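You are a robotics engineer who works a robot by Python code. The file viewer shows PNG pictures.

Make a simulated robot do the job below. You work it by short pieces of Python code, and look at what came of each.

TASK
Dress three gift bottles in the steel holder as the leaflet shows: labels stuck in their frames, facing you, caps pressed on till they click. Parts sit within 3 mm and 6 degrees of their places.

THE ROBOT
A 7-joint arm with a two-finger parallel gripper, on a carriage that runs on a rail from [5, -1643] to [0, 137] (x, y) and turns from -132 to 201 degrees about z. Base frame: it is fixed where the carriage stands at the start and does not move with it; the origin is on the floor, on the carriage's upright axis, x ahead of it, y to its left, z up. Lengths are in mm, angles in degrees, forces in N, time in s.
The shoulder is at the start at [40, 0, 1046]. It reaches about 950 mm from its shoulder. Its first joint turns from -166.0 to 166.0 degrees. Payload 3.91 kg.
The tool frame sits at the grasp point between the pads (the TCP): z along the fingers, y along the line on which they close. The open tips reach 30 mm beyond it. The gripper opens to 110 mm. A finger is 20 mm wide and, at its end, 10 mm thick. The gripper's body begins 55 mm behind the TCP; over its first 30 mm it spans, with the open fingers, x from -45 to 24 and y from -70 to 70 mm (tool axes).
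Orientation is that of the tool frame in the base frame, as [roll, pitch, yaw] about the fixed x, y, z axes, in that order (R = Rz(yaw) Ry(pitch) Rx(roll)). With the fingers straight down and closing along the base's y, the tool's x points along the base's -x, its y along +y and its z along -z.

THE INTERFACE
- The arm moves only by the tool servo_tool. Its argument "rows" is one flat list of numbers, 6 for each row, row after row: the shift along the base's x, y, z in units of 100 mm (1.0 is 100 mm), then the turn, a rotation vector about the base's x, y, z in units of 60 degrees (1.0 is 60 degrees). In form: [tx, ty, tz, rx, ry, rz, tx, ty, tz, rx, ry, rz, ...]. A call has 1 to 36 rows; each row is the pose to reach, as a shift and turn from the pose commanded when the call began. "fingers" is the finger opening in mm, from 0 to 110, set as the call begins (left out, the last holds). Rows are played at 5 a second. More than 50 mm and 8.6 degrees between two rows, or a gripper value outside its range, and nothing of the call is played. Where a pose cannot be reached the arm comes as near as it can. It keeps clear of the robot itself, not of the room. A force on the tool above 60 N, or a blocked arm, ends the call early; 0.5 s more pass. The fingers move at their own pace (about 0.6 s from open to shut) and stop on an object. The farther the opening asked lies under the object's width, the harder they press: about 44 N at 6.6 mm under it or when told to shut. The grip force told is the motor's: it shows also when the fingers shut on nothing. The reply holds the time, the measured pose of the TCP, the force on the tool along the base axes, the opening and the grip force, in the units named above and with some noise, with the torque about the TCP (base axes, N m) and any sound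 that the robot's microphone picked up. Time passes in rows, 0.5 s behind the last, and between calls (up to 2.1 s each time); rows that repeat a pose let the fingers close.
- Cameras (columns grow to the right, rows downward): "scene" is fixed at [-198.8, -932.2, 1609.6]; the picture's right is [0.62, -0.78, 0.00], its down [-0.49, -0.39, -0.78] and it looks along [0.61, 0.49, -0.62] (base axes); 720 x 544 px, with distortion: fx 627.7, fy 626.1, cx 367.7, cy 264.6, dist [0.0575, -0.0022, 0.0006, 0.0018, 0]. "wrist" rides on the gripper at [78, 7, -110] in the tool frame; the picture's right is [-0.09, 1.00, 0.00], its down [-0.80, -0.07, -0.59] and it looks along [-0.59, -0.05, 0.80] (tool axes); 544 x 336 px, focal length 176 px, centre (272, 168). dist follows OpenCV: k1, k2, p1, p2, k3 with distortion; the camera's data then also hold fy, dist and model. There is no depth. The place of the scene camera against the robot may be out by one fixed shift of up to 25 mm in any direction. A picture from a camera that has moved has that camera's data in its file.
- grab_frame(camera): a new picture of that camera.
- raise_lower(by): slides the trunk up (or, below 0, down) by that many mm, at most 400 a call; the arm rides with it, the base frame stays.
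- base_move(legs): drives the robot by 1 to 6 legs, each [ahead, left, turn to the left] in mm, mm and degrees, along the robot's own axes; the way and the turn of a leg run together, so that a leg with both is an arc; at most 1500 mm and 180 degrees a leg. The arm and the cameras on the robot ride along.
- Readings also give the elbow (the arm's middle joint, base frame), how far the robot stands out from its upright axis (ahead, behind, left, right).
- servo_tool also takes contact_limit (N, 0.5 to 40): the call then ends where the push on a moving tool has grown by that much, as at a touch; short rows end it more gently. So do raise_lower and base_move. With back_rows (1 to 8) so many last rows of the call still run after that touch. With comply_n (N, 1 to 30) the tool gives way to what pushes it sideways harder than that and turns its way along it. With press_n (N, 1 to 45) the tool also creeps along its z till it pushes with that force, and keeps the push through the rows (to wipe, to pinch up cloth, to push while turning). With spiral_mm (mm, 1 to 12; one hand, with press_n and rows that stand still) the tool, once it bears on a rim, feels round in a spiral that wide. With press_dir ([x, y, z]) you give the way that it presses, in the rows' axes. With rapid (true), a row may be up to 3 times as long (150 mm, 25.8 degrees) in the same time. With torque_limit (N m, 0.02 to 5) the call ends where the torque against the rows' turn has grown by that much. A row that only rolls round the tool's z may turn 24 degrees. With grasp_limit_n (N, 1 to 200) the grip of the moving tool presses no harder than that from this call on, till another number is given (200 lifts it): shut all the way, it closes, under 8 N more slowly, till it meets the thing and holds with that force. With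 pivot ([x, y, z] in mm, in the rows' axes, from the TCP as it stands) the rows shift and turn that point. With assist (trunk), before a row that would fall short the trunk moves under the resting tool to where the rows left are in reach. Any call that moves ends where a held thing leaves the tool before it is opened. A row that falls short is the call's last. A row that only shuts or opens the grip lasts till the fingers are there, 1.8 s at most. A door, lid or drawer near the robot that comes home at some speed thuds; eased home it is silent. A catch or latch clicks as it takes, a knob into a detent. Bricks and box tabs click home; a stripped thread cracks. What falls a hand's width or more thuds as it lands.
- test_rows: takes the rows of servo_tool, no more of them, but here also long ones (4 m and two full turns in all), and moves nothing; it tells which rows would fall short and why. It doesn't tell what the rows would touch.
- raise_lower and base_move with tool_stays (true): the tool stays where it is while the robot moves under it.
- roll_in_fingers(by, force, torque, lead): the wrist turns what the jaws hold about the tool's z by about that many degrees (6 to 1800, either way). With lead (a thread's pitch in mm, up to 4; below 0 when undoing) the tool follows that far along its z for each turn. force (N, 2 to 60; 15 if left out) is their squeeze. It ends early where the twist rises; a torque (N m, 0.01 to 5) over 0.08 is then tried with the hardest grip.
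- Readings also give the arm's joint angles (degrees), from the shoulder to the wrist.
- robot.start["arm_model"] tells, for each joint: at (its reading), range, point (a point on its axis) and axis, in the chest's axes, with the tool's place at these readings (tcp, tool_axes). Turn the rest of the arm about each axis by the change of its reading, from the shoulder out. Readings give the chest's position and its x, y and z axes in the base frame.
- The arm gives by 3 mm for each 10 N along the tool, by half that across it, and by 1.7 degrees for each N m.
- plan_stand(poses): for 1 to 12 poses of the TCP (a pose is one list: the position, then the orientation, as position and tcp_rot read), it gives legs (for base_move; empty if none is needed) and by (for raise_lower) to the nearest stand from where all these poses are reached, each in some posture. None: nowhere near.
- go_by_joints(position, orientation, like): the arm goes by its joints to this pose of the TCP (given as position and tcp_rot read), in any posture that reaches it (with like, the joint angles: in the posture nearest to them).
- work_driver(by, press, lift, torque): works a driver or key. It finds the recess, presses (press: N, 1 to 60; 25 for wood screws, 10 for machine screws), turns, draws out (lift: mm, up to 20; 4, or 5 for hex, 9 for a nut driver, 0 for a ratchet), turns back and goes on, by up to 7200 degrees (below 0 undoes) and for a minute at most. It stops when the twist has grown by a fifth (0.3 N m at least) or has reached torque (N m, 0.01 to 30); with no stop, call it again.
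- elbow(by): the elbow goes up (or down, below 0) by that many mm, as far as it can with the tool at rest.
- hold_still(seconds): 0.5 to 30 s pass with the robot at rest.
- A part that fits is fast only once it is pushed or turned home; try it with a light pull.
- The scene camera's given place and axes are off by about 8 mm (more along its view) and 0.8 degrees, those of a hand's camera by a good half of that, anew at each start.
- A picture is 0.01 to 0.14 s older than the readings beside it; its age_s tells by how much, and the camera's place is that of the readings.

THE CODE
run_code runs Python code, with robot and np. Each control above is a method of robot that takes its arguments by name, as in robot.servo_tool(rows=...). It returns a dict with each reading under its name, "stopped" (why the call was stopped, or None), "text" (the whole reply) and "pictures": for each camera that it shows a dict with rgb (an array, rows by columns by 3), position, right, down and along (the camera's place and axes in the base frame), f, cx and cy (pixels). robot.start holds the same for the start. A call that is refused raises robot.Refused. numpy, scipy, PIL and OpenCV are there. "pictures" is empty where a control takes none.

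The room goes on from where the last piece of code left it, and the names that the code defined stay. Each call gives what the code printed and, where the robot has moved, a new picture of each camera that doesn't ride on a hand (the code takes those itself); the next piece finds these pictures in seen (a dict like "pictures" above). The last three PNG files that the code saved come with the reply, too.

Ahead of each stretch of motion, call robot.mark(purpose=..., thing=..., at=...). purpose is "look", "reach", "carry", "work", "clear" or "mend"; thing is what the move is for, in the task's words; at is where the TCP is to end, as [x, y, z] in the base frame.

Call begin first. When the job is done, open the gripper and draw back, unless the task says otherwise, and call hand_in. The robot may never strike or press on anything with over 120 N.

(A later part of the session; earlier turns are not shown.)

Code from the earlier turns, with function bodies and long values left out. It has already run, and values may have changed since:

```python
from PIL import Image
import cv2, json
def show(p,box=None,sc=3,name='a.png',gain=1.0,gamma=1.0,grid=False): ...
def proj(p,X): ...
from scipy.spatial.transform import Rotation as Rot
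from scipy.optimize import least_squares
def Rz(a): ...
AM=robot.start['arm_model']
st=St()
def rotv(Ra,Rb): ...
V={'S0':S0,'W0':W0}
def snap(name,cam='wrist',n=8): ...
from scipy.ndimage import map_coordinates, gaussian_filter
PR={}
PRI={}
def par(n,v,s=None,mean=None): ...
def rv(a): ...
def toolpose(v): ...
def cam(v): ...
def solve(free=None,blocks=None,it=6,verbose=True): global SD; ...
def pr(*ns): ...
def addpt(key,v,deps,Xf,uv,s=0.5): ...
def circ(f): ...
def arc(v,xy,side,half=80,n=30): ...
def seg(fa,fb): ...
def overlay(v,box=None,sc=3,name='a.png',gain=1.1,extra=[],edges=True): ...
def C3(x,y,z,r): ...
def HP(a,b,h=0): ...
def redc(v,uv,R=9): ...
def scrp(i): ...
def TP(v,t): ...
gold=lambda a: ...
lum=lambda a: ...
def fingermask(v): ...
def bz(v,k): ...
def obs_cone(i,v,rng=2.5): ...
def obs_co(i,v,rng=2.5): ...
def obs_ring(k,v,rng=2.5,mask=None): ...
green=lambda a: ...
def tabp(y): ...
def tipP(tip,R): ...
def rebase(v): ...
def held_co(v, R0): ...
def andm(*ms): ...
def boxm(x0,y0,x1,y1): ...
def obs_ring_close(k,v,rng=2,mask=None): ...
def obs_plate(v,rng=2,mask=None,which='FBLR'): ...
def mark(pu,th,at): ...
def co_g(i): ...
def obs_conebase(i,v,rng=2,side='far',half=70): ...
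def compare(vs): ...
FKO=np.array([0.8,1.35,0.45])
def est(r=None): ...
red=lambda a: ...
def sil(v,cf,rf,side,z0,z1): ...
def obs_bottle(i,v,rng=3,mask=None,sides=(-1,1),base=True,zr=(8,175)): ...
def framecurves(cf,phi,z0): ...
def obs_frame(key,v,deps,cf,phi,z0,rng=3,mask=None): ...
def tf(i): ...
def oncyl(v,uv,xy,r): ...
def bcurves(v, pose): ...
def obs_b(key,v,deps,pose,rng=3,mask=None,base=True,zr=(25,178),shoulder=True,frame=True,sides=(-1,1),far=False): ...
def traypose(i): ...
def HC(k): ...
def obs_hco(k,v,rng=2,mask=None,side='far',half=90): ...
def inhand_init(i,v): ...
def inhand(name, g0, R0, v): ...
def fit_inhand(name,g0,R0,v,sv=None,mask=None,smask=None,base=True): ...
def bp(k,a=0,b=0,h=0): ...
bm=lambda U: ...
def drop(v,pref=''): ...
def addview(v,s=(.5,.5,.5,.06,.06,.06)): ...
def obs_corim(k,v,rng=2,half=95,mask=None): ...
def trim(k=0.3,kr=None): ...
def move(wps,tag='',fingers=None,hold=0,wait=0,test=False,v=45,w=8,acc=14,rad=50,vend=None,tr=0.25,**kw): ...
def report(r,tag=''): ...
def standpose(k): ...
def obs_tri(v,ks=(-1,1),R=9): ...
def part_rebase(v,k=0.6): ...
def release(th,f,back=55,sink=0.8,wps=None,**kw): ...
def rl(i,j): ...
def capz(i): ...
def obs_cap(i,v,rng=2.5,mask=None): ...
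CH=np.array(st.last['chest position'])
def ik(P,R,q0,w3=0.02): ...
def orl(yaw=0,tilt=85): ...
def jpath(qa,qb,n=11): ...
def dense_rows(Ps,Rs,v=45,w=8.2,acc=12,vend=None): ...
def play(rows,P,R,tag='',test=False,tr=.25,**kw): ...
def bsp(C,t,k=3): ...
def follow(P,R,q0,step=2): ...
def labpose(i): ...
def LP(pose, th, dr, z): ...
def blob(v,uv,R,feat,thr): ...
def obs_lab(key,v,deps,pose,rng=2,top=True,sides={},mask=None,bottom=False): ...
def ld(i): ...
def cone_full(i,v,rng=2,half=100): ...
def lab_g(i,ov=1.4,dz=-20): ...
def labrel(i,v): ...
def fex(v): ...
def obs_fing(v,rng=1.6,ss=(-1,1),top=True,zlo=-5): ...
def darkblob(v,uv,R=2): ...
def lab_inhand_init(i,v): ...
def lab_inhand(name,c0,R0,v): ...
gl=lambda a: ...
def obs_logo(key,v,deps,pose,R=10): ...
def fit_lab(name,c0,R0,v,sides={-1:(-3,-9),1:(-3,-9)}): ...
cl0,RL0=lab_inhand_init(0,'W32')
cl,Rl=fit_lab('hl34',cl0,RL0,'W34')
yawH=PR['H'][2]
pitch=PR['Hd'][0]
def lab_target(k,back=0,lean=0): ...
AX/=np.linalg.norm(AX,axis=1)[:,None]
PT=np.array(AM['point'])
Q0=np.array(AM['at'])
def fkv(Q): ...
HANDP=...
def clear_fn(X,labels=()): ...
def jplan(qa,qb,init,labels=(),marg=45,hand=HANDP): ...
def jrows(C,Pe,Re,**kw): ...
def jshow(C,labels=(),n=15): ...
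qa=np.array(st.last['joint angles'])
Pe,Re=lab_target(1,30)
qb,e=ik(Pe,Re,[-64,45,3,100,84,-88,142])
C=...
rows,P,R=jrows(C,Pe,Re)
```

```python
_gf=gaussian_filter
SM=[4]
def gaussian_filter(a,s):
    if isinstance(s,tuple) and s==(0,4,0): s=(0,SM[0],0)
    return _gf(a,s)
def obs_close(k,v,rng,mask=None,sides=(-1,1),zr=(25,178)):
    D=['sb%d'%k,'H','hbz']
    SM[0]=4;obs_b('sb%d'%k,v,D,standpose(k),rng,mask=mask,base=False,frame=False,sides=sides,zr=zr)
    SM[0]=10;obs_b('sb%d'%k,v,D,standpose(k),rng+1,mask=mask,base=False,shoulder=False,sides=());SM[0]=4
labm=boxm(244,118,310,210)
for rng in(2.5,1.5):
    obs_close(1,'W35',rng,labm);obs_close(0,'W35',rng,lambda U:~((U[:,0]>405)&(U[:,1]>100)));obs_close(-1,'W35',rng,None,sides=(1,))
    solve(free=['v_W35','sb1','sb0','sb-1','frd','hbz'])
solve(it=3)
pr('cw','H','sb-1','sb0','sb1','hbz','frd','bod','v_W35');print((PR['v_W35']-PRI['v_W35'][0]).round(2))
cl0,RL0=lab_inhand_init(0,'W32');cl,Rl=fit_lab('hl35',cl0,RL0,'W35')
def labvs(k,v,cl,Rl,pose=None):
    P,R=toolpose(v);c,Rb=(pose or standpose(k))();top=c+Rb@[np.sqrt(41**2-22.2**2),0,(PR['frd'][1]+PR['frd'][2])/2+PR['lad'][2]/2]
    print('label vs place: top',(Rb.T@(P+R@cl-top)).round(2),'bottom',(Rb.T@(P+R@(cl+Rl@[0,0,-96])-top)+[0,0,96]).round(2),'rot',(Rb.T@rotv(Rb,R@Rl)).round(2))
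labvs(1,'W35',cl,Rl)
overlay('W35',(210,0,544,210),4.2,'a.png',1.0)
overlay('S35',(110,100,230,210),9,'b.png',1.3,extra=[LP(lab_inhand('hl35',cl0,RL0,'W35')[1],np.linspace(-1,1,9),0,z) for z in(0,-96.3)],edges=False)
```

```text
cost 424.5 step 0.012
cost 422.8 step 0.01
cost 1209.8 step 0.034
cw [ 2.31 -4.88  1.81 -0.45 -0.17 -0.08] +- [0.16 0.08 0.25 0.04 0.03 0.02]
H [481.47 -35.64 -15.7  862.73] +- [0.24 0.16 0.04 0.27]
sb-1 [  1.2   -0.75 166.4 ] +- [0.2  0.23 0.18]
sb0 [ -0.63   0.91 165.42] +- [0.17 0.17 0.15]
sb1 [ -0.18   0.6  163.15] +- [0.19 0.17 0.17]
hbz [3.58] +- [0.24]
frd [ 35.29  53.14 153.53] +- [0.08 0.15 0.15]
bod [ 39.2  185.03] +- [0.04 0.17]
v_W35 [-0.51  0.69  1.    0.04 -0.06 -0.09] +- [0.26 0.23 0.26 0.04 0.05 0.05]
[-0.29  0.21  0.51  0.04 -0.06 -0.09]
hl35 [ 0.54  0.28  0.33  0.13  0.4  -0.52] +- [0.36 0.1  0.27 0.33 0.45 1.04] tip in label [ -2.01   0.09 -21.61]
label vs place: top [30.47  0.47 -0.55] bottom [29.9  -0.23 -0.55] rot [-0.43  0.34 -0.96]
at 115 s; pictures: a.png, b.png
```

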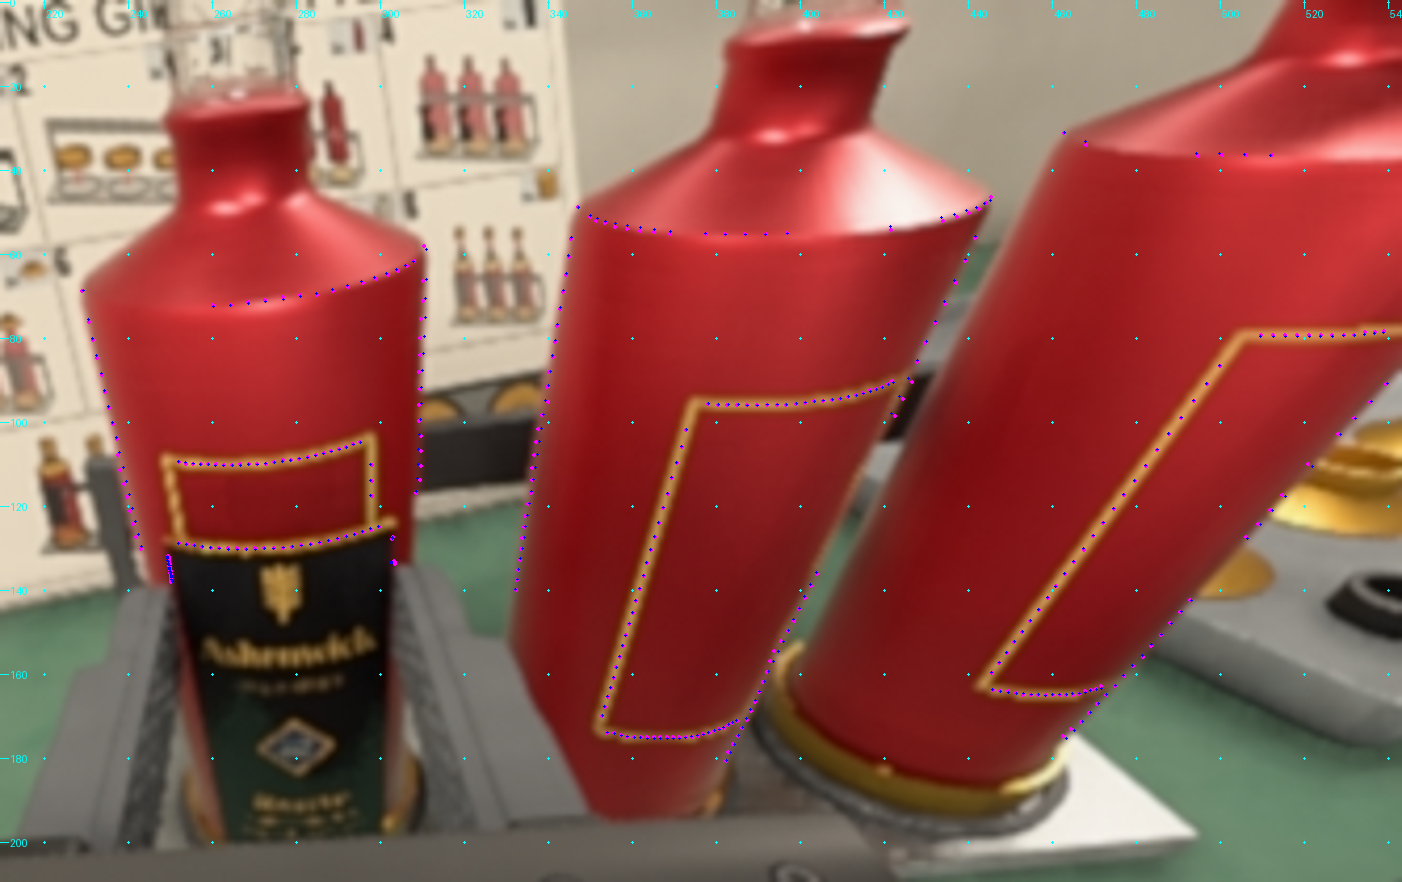

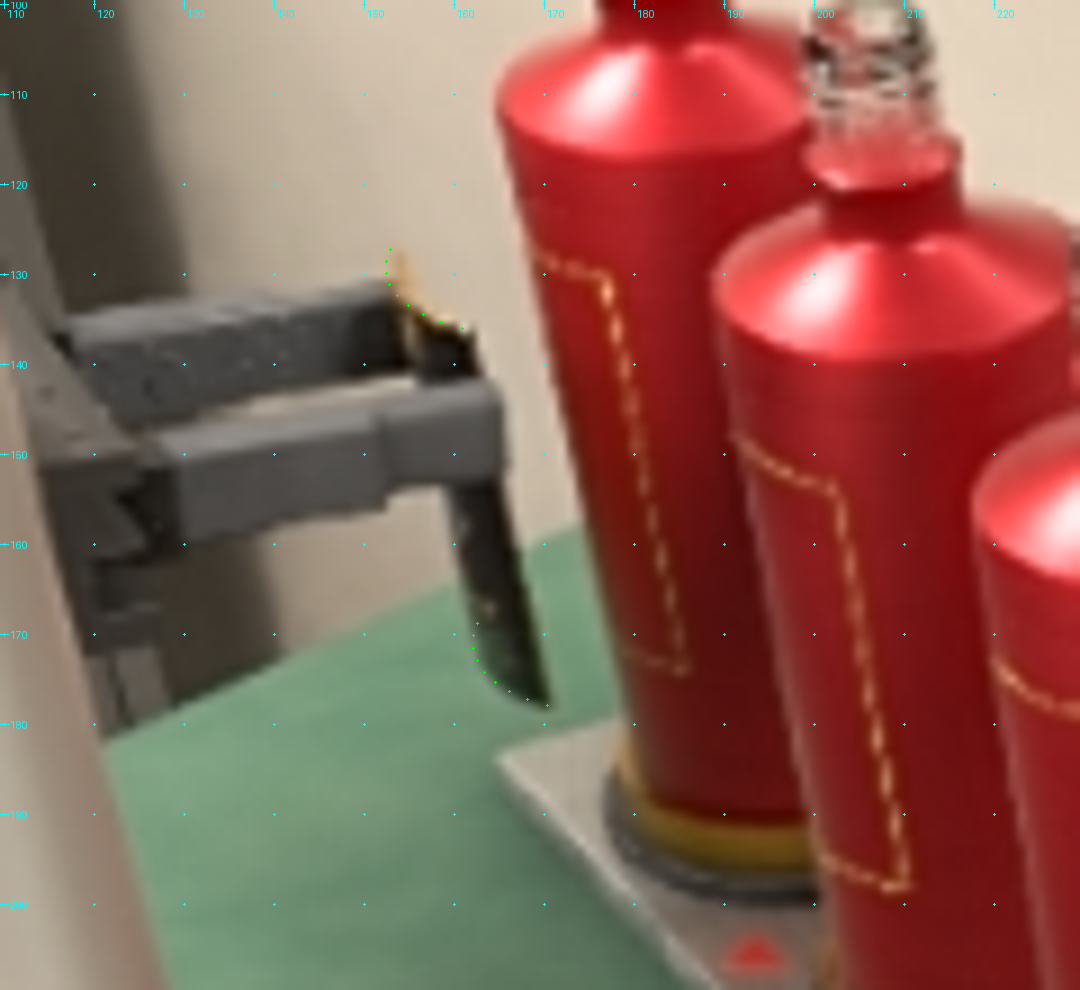

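```python
drop('W35','hl35');cl,Rl=fit_lab('hl34',cl0,RL0,'W34');labvs(1,'W35',cl,Rl)
def lab_arc(k,th,back=0):
    P,R=lab_target(k,back);c,Rb=standpose(k)();piv=c+Rb@[-38,0,0];Q=rv(-th*Rb[:,1])
    return piv+Q@(P-piv),Q@R
part_rebase('W35',0.5)
mark('work','first label',lab_target(1)[0])
move([lab_target(1,8),lab_arc(1,0),lab_arc(1,0.5)],'touch',v=8,acc=4,rad=[4,.5],vend=(7,2),contact_limit=3,tr=0,hold=2)
snap('W36');addview('W36');snap('S36','scene',12)
show(V['W36'],(210,0,350,210),5.5,'a.png',1.1,0.9,grid=20);show(V['S36'],(130,75,230,205),8,'b.png',1.3,.9,grid=20)
print(st.last['text'])
```

```text
hl34 [ 0.03  0.32 -0.04  0.18 -0.01 -0.07] +- [0.33 0.09 0.25 0.34 0.45 1.05] tip in label [ -1.5    0.06 -21.21]
label vs place: top [29.81  0.5  -0.93] bottom [29.93 -0.13 -0.93] rot [-0.37 -0.07 -0.5 ]
touch t 117.7 [ 453.4   94.5 1000. ] d [-0.   0.9 -0.2] dr [-0.2 -0.1  0. ] F [-1.5, 0.6, 0.5] M [-0.01, -0.04, -0.01] gap 45.6 gf 11.8 q [-54, 49, 19, 94, 80, -92, 140]  ['mean force: [-1.11, 0.64, 0.21]']
time_s: 117.7
position: [453.8, 94.3, 999.1]
tcp_rot: [-179.4, -84.2, -17.9]
force: [-1.5, 0.6, 0.5]
mean force: [-1.11, 0.64, 0.21]
moment: [-0.01, -0.04, -0.01]
finger_gap: 45.6
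gripper_force: 11.8
joint angles: [-53.7, 48.8, 18.9, 93.9, 79.9, -92.4, 139.8]
elbow: [212.7, -105.3, 1268.0]
joints allow a turn about the tool's z of: [30.0, -310.0]
trunk travel left (down, up): [-491.0, 99.0]
robot x, y, heading: [0.9, -361.1, 0.2]
stands out: [492.0, 209.0, 709.0, 1492.0]
chest position: [-0.6, -362.0, 1046.0]
chest axes: [[1.0, 0.0008, 0.0001], [-0.0008, 1.0, 0.0], [-0.0001, 0.0, 1.0]]
at 118 s; pictures: scene, a.png, b.png
```

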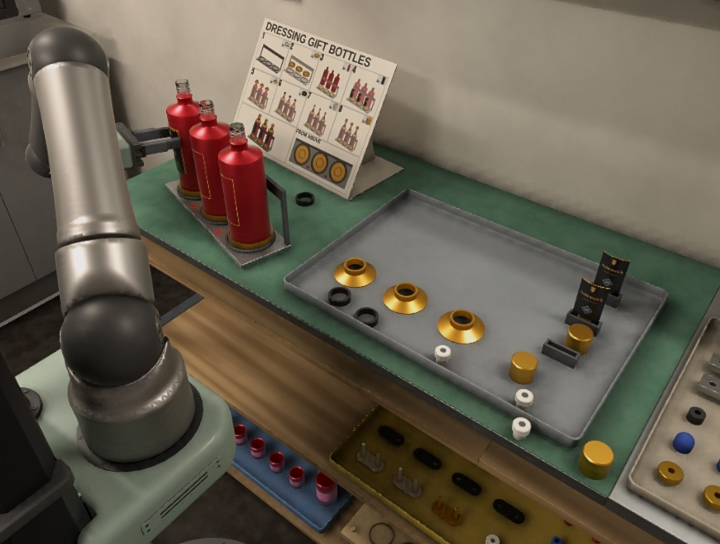

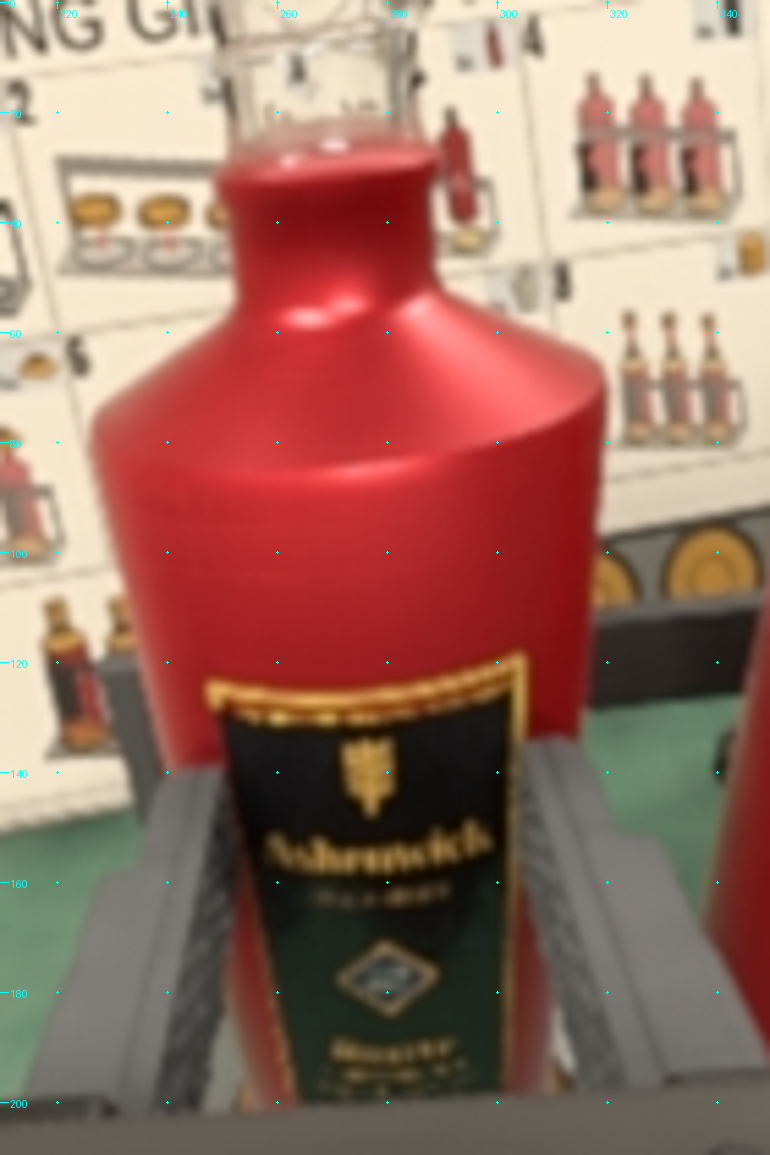

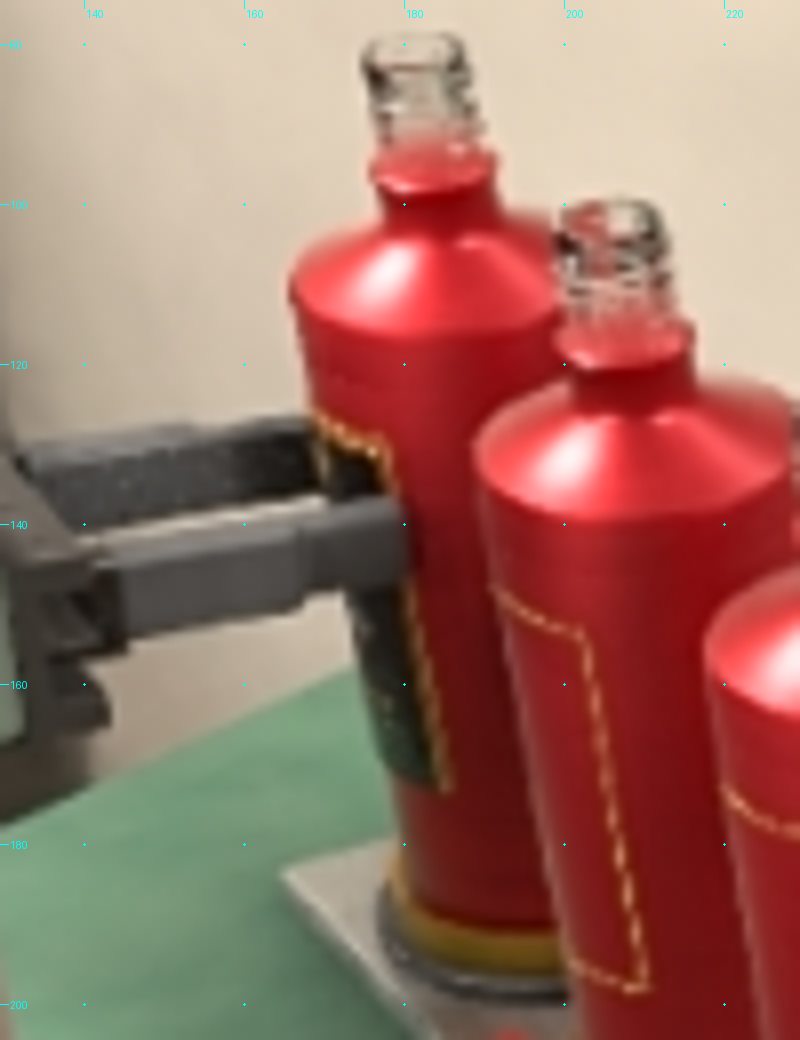

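```python
def tiltpose(k,name):
    def f():
        c,Rb=standpose(k)();d=PR[name];piv=c+Rb@[-38*np.sign(d[0]+1e-9),0,0];Q=rv(-d[0]*Rb[:,1])@rv(d[1]*Rb[:,0])@Rz(d[2])
        return piv+Q@(c-piv)+Rb@[d[3],d[4],0],Q@Rb
    return f
def meas_tilt(k,v,sv=None,th0=0.5,others=True):
    name='tl'+v;par(name,[th0,0,0,0,0],[3,.3,1.5,.4,.4]);tp=tiltpose(k,name)
    for rng in(3,1.5):
        if others:
            for j in(-1,0,1):
                if j!=k and abs(j-k)==1: obs_close(j,v,rng,lambda U:(U[:,0]>335)|(U[:,0]<215),sides=(-1,) if j<k else (1,))
        SM[0]=4;obs_b(name,v,[name],tp,rng,mask=boxm(244,122,310,210),base=False,frame=False)
        if sv: obs_b(name,sv,[name],tp,rng,mask=lambda U:U[:,1]<proj(cam(sv),standpose(k)()[0]+[0,0,165])[0,1]+15,base=False,frame=False,sides=(-1,))
        solve(free=[name,'v_'+v],verbose=False)
    pr(name);return tp
def fit_lab2(name,v):
    # top edge hidden among the frame's lines: use shield and diamond only
    par(name,np.zeros(6),[.8,.5,.5,.5,2,1.5]);rel,world=lab_inhand(name,cl,Rl,v)
    u1=obs_logo(name,v,[name],world,R=11)
    uv=proj(cam(v),LP(world,0,0,-10))[0];u2=blob(v,uv,6,lambda a:a[...,0],70)
    return u1.round(2),u2.round(2)
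for v in['W34','W35','W36']: print(v,fit_lab2('tmp',v));drop(v,'tmp')
tp=meas_tilt(1,'W36','S36');labvs(1,'W36',cl,Rl,tp)
overlay('W36',(190,0,544,210),4,'a.png',1.0)
```

```text
W34 (array([280.09, 177.52]), array([276.65, 140.19]))
W35 (array([279.95, 177.48]), array([276.55, 139.78]))
W36 (array([279.98, 177.39]), array([276.55, 139.66]))
tlW36 [ 0.65 -0.26 -0.78 -0.25 -0.09] +- [0.09 0.15 0.83 0.31 0.38]
label vs place: top [ 0.53 -0.18 -0.17] bottom [-0.03  0.43 -0.17] rot [0.36 0.33 0.75]
at 118 s; pictures: a.png
```

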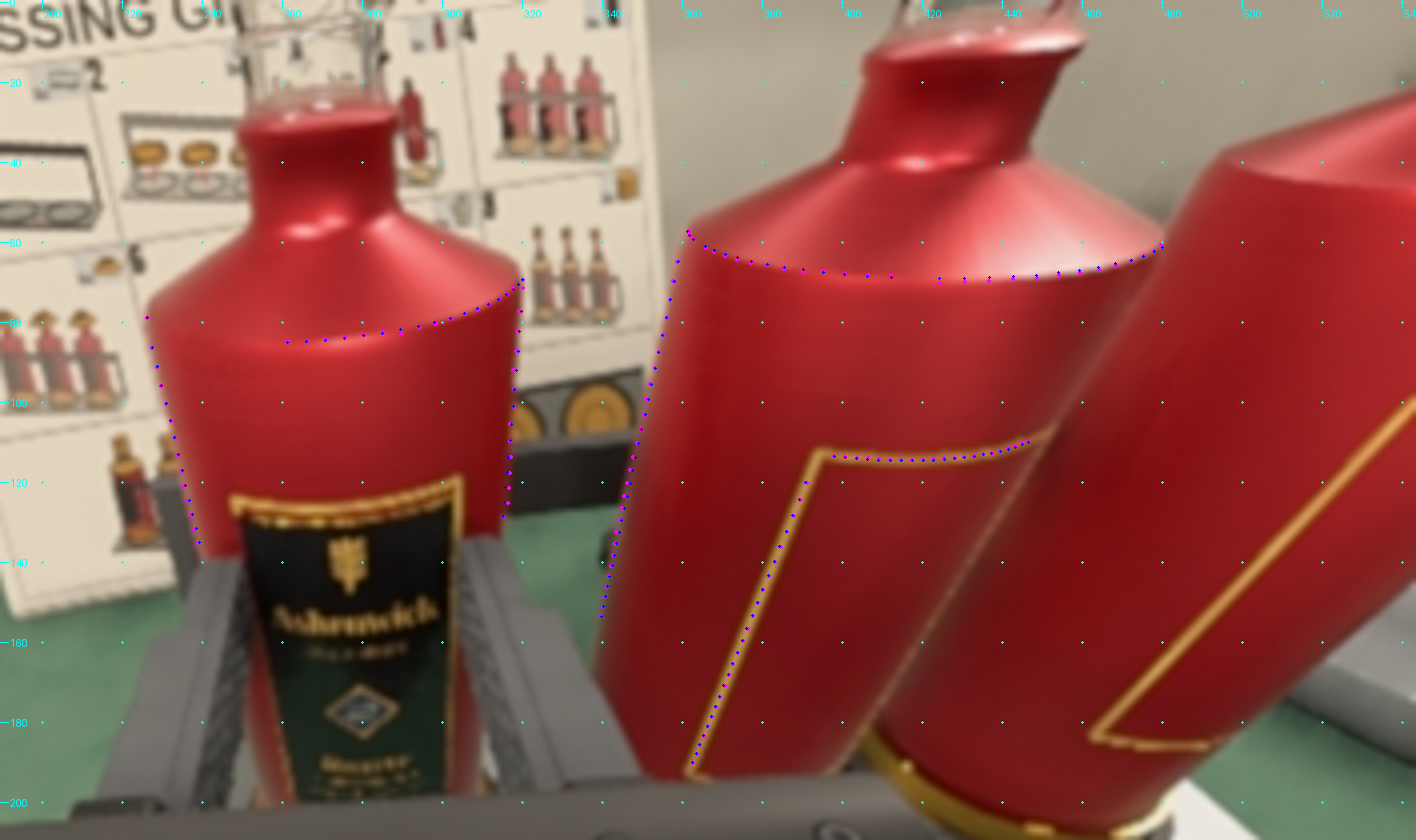

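```python
nrm=standpose(1)()[1][:,0]
Pa,Ra=lab_arc(1,3.1)
move([lab_arc(1,1.8),(Pa,Ra),(Pa-3.5*nrm,Ra)],'press',v=2,acc=2,rad=.5,contact_limit=4.5,tr=0,hold=0)
snap('W37');addview('W37');snap('S37','scene',12)
print(st.last['text'].split('\n')[-3:]);print('pushed',(st.P-Pa)@-nrm)
print(fit_lab2('tmp','W37'));drop('W37','tmp')
tp=meas_tilt(1,'W37','S37',3);labvs(1,'W37',cl,Rl,tp)
show(V['W37'],(210,0,350,210),5.5,'a.png',1.1,0.9,grid=20);show(V['S37'],(130,75,230,205),8,'b.png',1.3,.9,grid=20)
```

```text
press t 119.3 [ 457.9   93.  1005.3] d [-0.6  1.   1.3] dr [-0.2  0.   0.2] F [-1.2, -0.2, 0.5] M [-0.01, 0.0, 0.02] gap 45.6 gf 11.7 q [-52, 48, 20, 94, 81, -90, 138] STOP:stopped in row 6: the force on the tool changed by as much as was asked; the commanded pose now lies 
['chest position: [-0.6, -362.0, 1046.0]', 'chest axes: [[1.0, 0.0006, 0.0001], [-0.0006, 1.0, 0.0], [-0.0001, 0.0, 1.0]]', "stopped in row 6: the force on the tool changed by as much as was asked; the commanded pose now lies on the row's line, as far along as the tool got"]
pushed -0.9143650203713
(array([280.04, 177.08]), array([276.64, 139.71]))
tlW37 [ 2.46 -0.3  -0.51 -0.14 -0.06] +- [0.09 0.16 0.84 0.32 0.38]
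label vs place: top [ 0.39 -0.37  1.81] bottom [0.66 0.49 1.82] rot [ 0.51 -0.16  0.67]
at 119 s; pictures: scene, a.png, b.png
```

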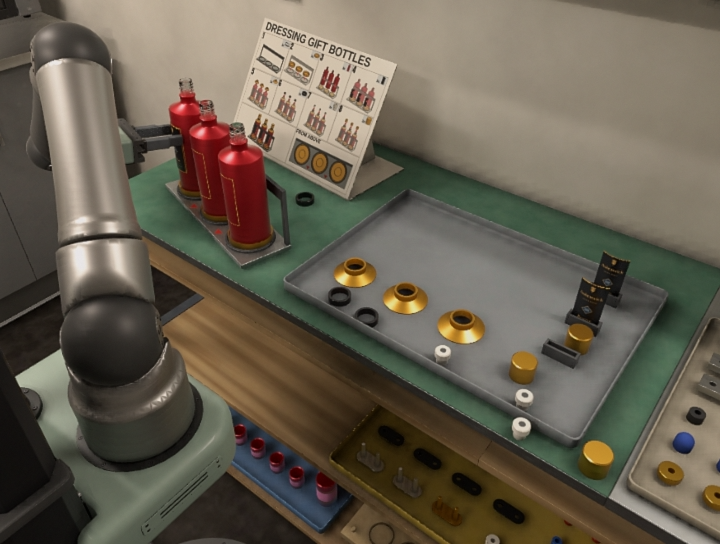

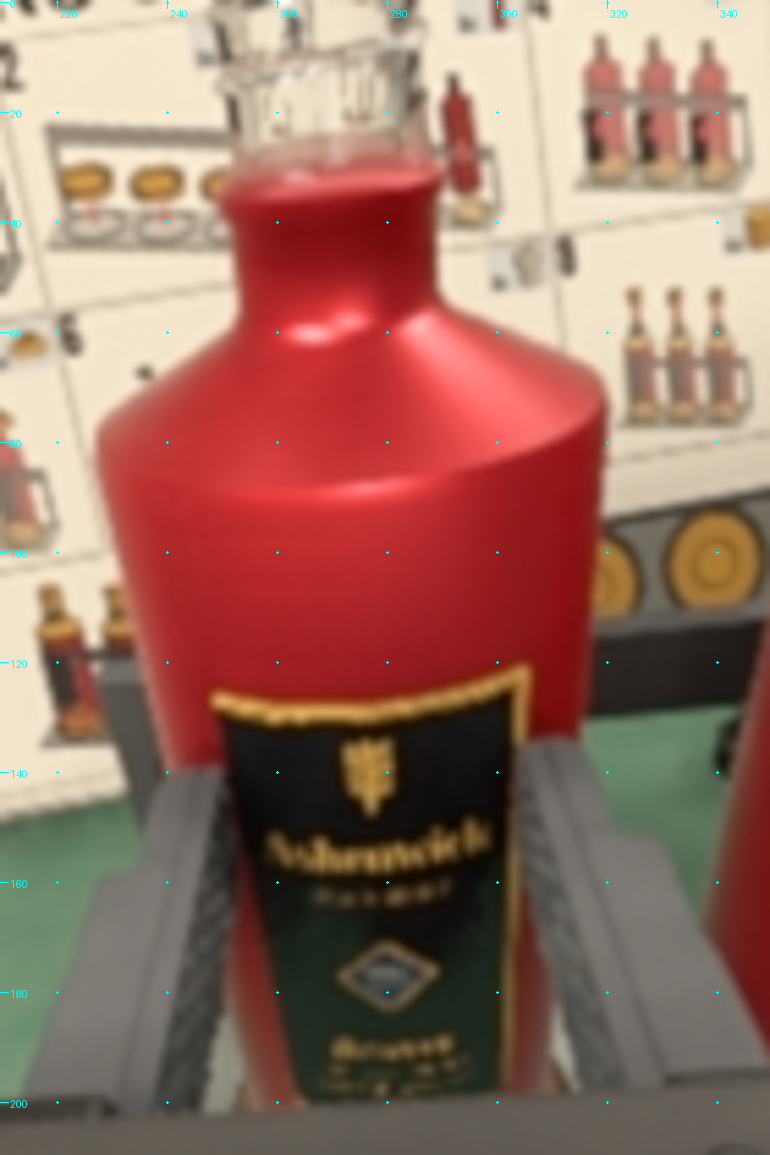

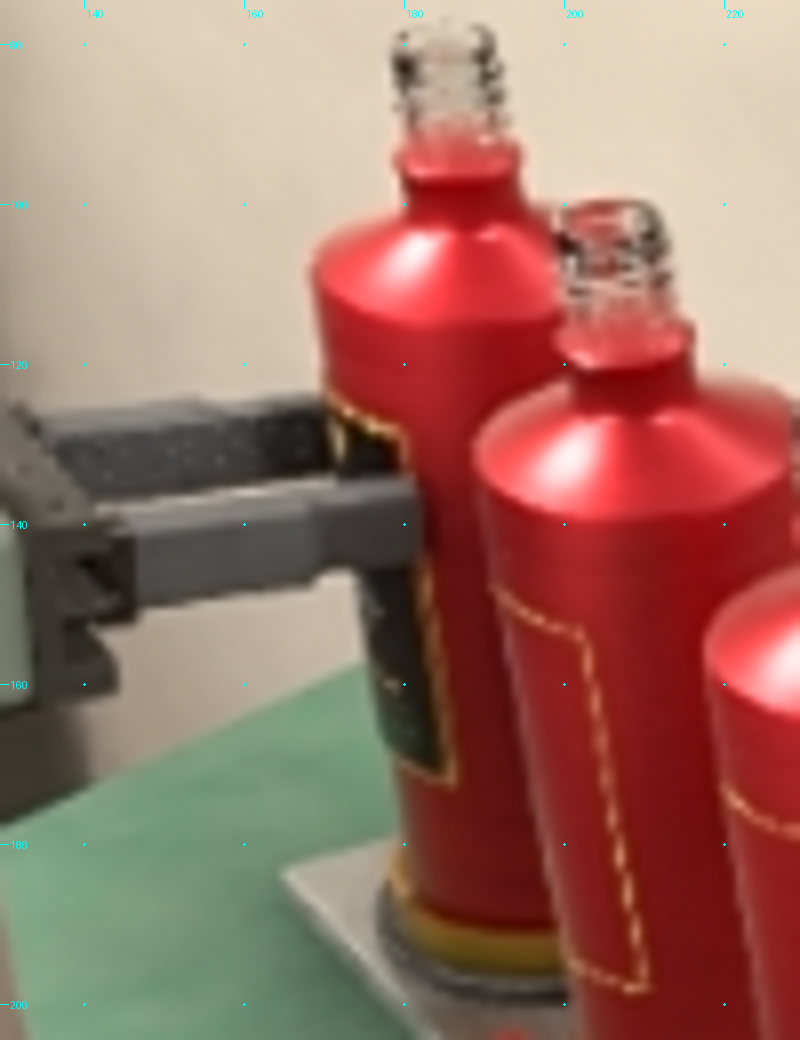

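```python
move([st.P+[0,0,-1.9]],'slide',v=1.5,acc=2,tr=0,hold=2,contact_limit=4)
snap('W38');addview('W38');snap('S38','scene',12)
print(fit_lab2('tmp','W38'));drop('W38','tmp')
tp=meas_tilt(1,'W38','S38',2.5);labvs(1,'W38',cl,Rl,tp)
def pair(vs,box,sc,name,gain=1.1):
    ims=[show(V[v],box,sc,'tmp.jpg',gain,.9) for v in vs];W=Image.new('RGB',(sum(i.width for i in ims),ims[0].height))
    for j,i in enumerate(ims): W.paste(i,(j*i.width,0))
    W.save(name)
pair(['W36','W37','W38'],(238,105,316,205),6.5,'a.png')
```

```text
slide t 120.4 [ 457.6   93.1 1003.4] d [-0.8  1.1  1.3] dr [-0.2  0.2  0. ] F [-3.0, 0.2, -0.2] M [0.05, -0.01, -0.03] gap 45.6 gf 12.1 q [-52, 48, 20, 94, 81, -90, 138]  ['mean force: [-2.29, 0.57, 0.09]']
(array([280.04, 177.03]), array([276.63, 139.7 ]))
tlW38 [ 2.56 -0.17 -0.58 -0.09 -0.07] +- [0.09 0.15 0.83 0.32 0.38]
label vs place: top [ 0.35 -0.37 -0.57] bottom [ 0.77  0.25 -0.56] rot [ 0.37 -0.25  0.56]
at 120 s; pictures: scene, a.png
```

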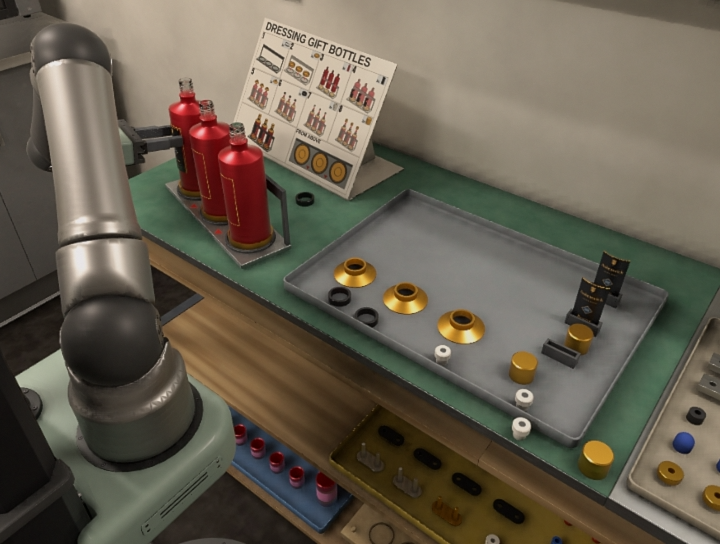

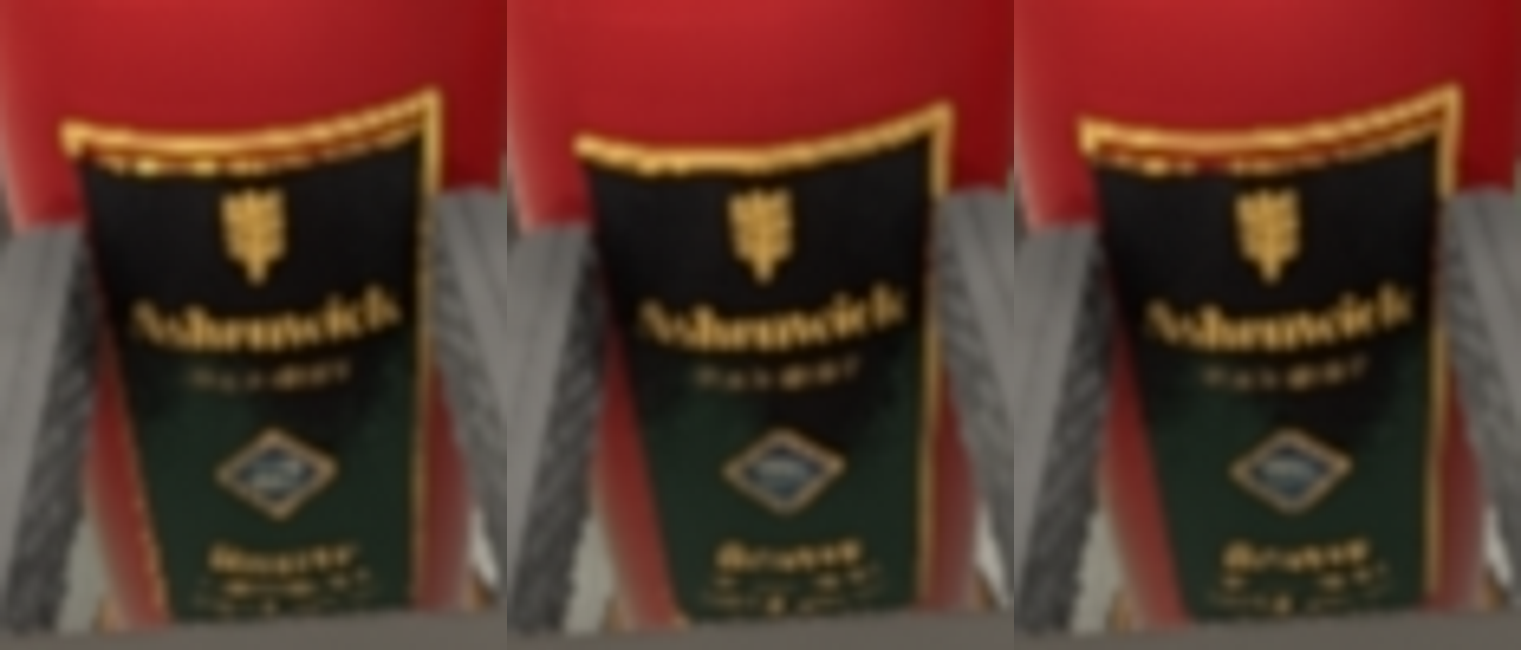

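```python
Rb=standpose(1)()[1]
d=Rb@[0,0.4,0.3]
r=robot.servo_tool(rows=(np.r_[d/100,0,0,0].tolist())*7,press_n=9,press_dir=(-Rb[:,0]).tolist());st.P=st.P+d;report(r,'press');print(r['text'])
snap('W39');addview('W39');snap('S39','scene',12)
print(fit_lab2('tmp','W39'));drop('W39','tmp')
tp=meas_tilt(1,'W39','S39',2.7);labvs(1,'W39',cl,Rl,tp)
pair(['W36','W38','W39'],(238,105,316,205),6.5,'a.png');pair(['S35','S38','S39'],(140,75,230,205),5.5,'b.png',1.3)
```

```text
press t 122.0 [ 459.1   92.7 1003.2] d [0.8 1.1 0.8] dr [-0.2  0.1  0.2] F [-8.2, 1.9, 0.3] M [0.0, -0.01, -0.03] gap 45.6 gf 11.7 q [-52, 48, 20, 94, 81, -90, 138]  ['mean force: [-8.14, 2.04, -0.12]']
time_s: 122.0
position: [456.9, 92.0, 1003.5]
tcp_rot: [179.6, -81.8, -16.7]
force: [-8.2, 1.9, 0.3]
mean force: [-8.14, 2.04, -0.12]
moment: [0.0, -0.01, -0.03]
finger_gap: 45.6
gripper_force: 11.7
joint angles: [-52.4, 47.7, 19.8, 93.9, 80.9, -90.4, 138.5]
elbow: [217.7, -111.7, 1277.1]
joints allow a turn about the tool's z of: [30.0, -310.0]
trunk travel left (down, up): [-491.0, 99.0]
robot x, y, heading: [0.9, -361.1, 0.2]
stands out: [497.0, 209.0, 709.0, 1492.0]
chest position: [0.7, -361.6, 1045.4]
chest axes: [[1.0, 0.0009, 0.0005], [-0.0009, 1.0, -0.0002], [-0.0005, 0.0002, 1.0]]
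(array([280.03, 177.02]), array([276.63, 139.72]))
tlW39 [ 2.5  -0.23 -0.32 -0.15 -0.04] +- [0.09 0.15 0.82 0.32 0.38]
label vs place: top [-0.1  -0.4  -0.73] bottom [ 0.28  0.34 -0.73] rot [ 0.44 -0.22  0.47]
at 122 s; pictures: scene, a.png, b.png
```

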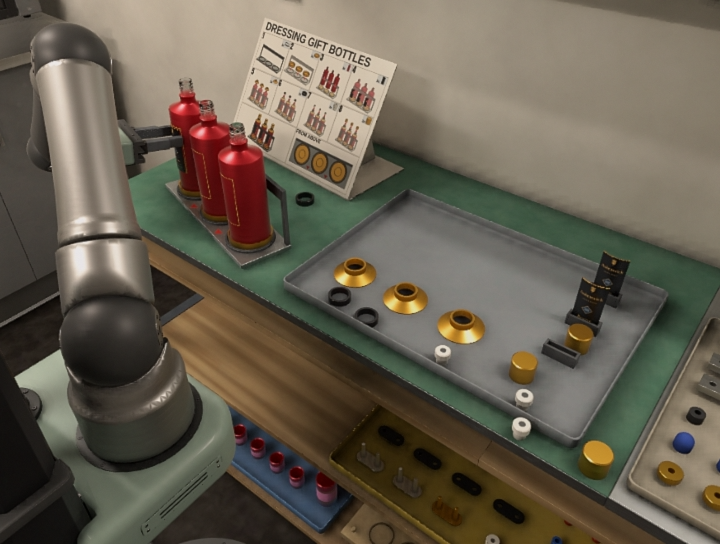

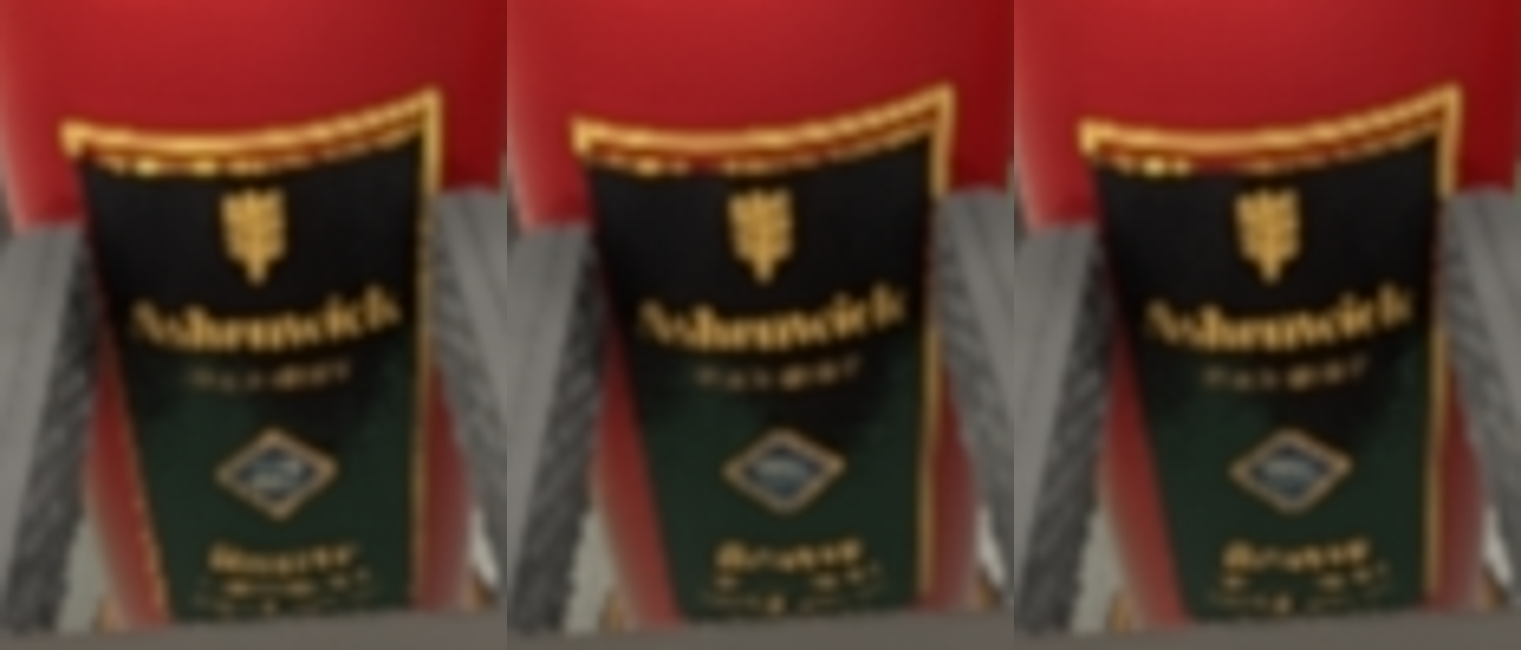

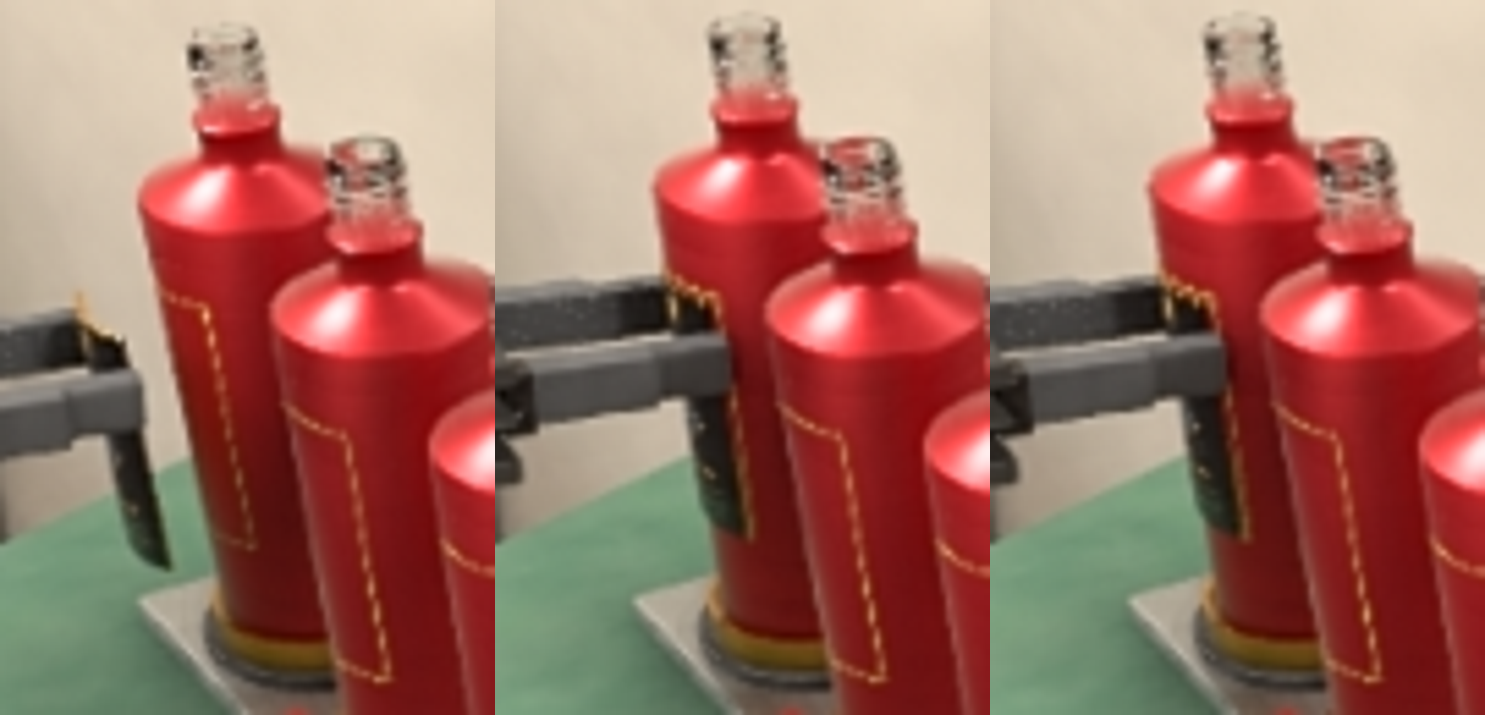

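```python
def unlean(k,th,P,R,pull=0):
    c,Rb=standpose(k)();piv=c+Rb@[-38,0,0];Q=rv(th*Rb[:,1]);return piv+Q@(P-piv)+pull*Rb[:,0],Q@R
Pc=st.P.copy()+0.3*(-Rb[:,0]);Rc_=st.R.copy()   # command that just keeps the bottle on the rail
st.P=Pc+2.2*(-Rb[:,0])
move([(Pc,Rc_),unlean(1,2.5,Pc,Rc_),unlean(1,2.5,Pc,Rc_,2.2)],'pull',v=2.5,acc=2,rad=.5,tr=0,hold=3)
snap('W40');addview('W40');snap('S40','scene',12)
print(fit_lab2('tmp','W40'));drop('W40','tmp')
tp=meas_tilt(1,'W40','S40',-0.3);labvs(1,'W40',cl,Rl,tp)
pair(['W36','W39','W40'],(238,105,316,205),6.5,'a.png');pair(['S35','S39','S40'],(140,75,230,205),5.5,'b.png',1.3)
```

```text
pull t 123.7 [453.8  94.  997.9] d [ 2.9  0.1 -0.2] dr [ 0.1  0.3 -0.2] F [-0.5, -0.2, 0.2] M [0.0, 0.0, 0.0] gap 45.3 gf 11.7 q [-54, 49, 19, 94, 80, -93, 140]  ['mean force: [-0.04, 0.02, -0.12]']
(array([280.08, 176.91]), array([276.61, 139.59]))
tlW40 [ 0.49 -0.28  0.05 -0.69 -0.  ] +- [0.09 0.15 0.81 0.32 0.38]
label vs place: top [ 1.15 -0.38 -1.73] bottom [ 1.18 -0.03 -1.73] rot [ 0.2  -0.02 -0.32]
at 124 s; pictures: scene, a.png, b.png
```

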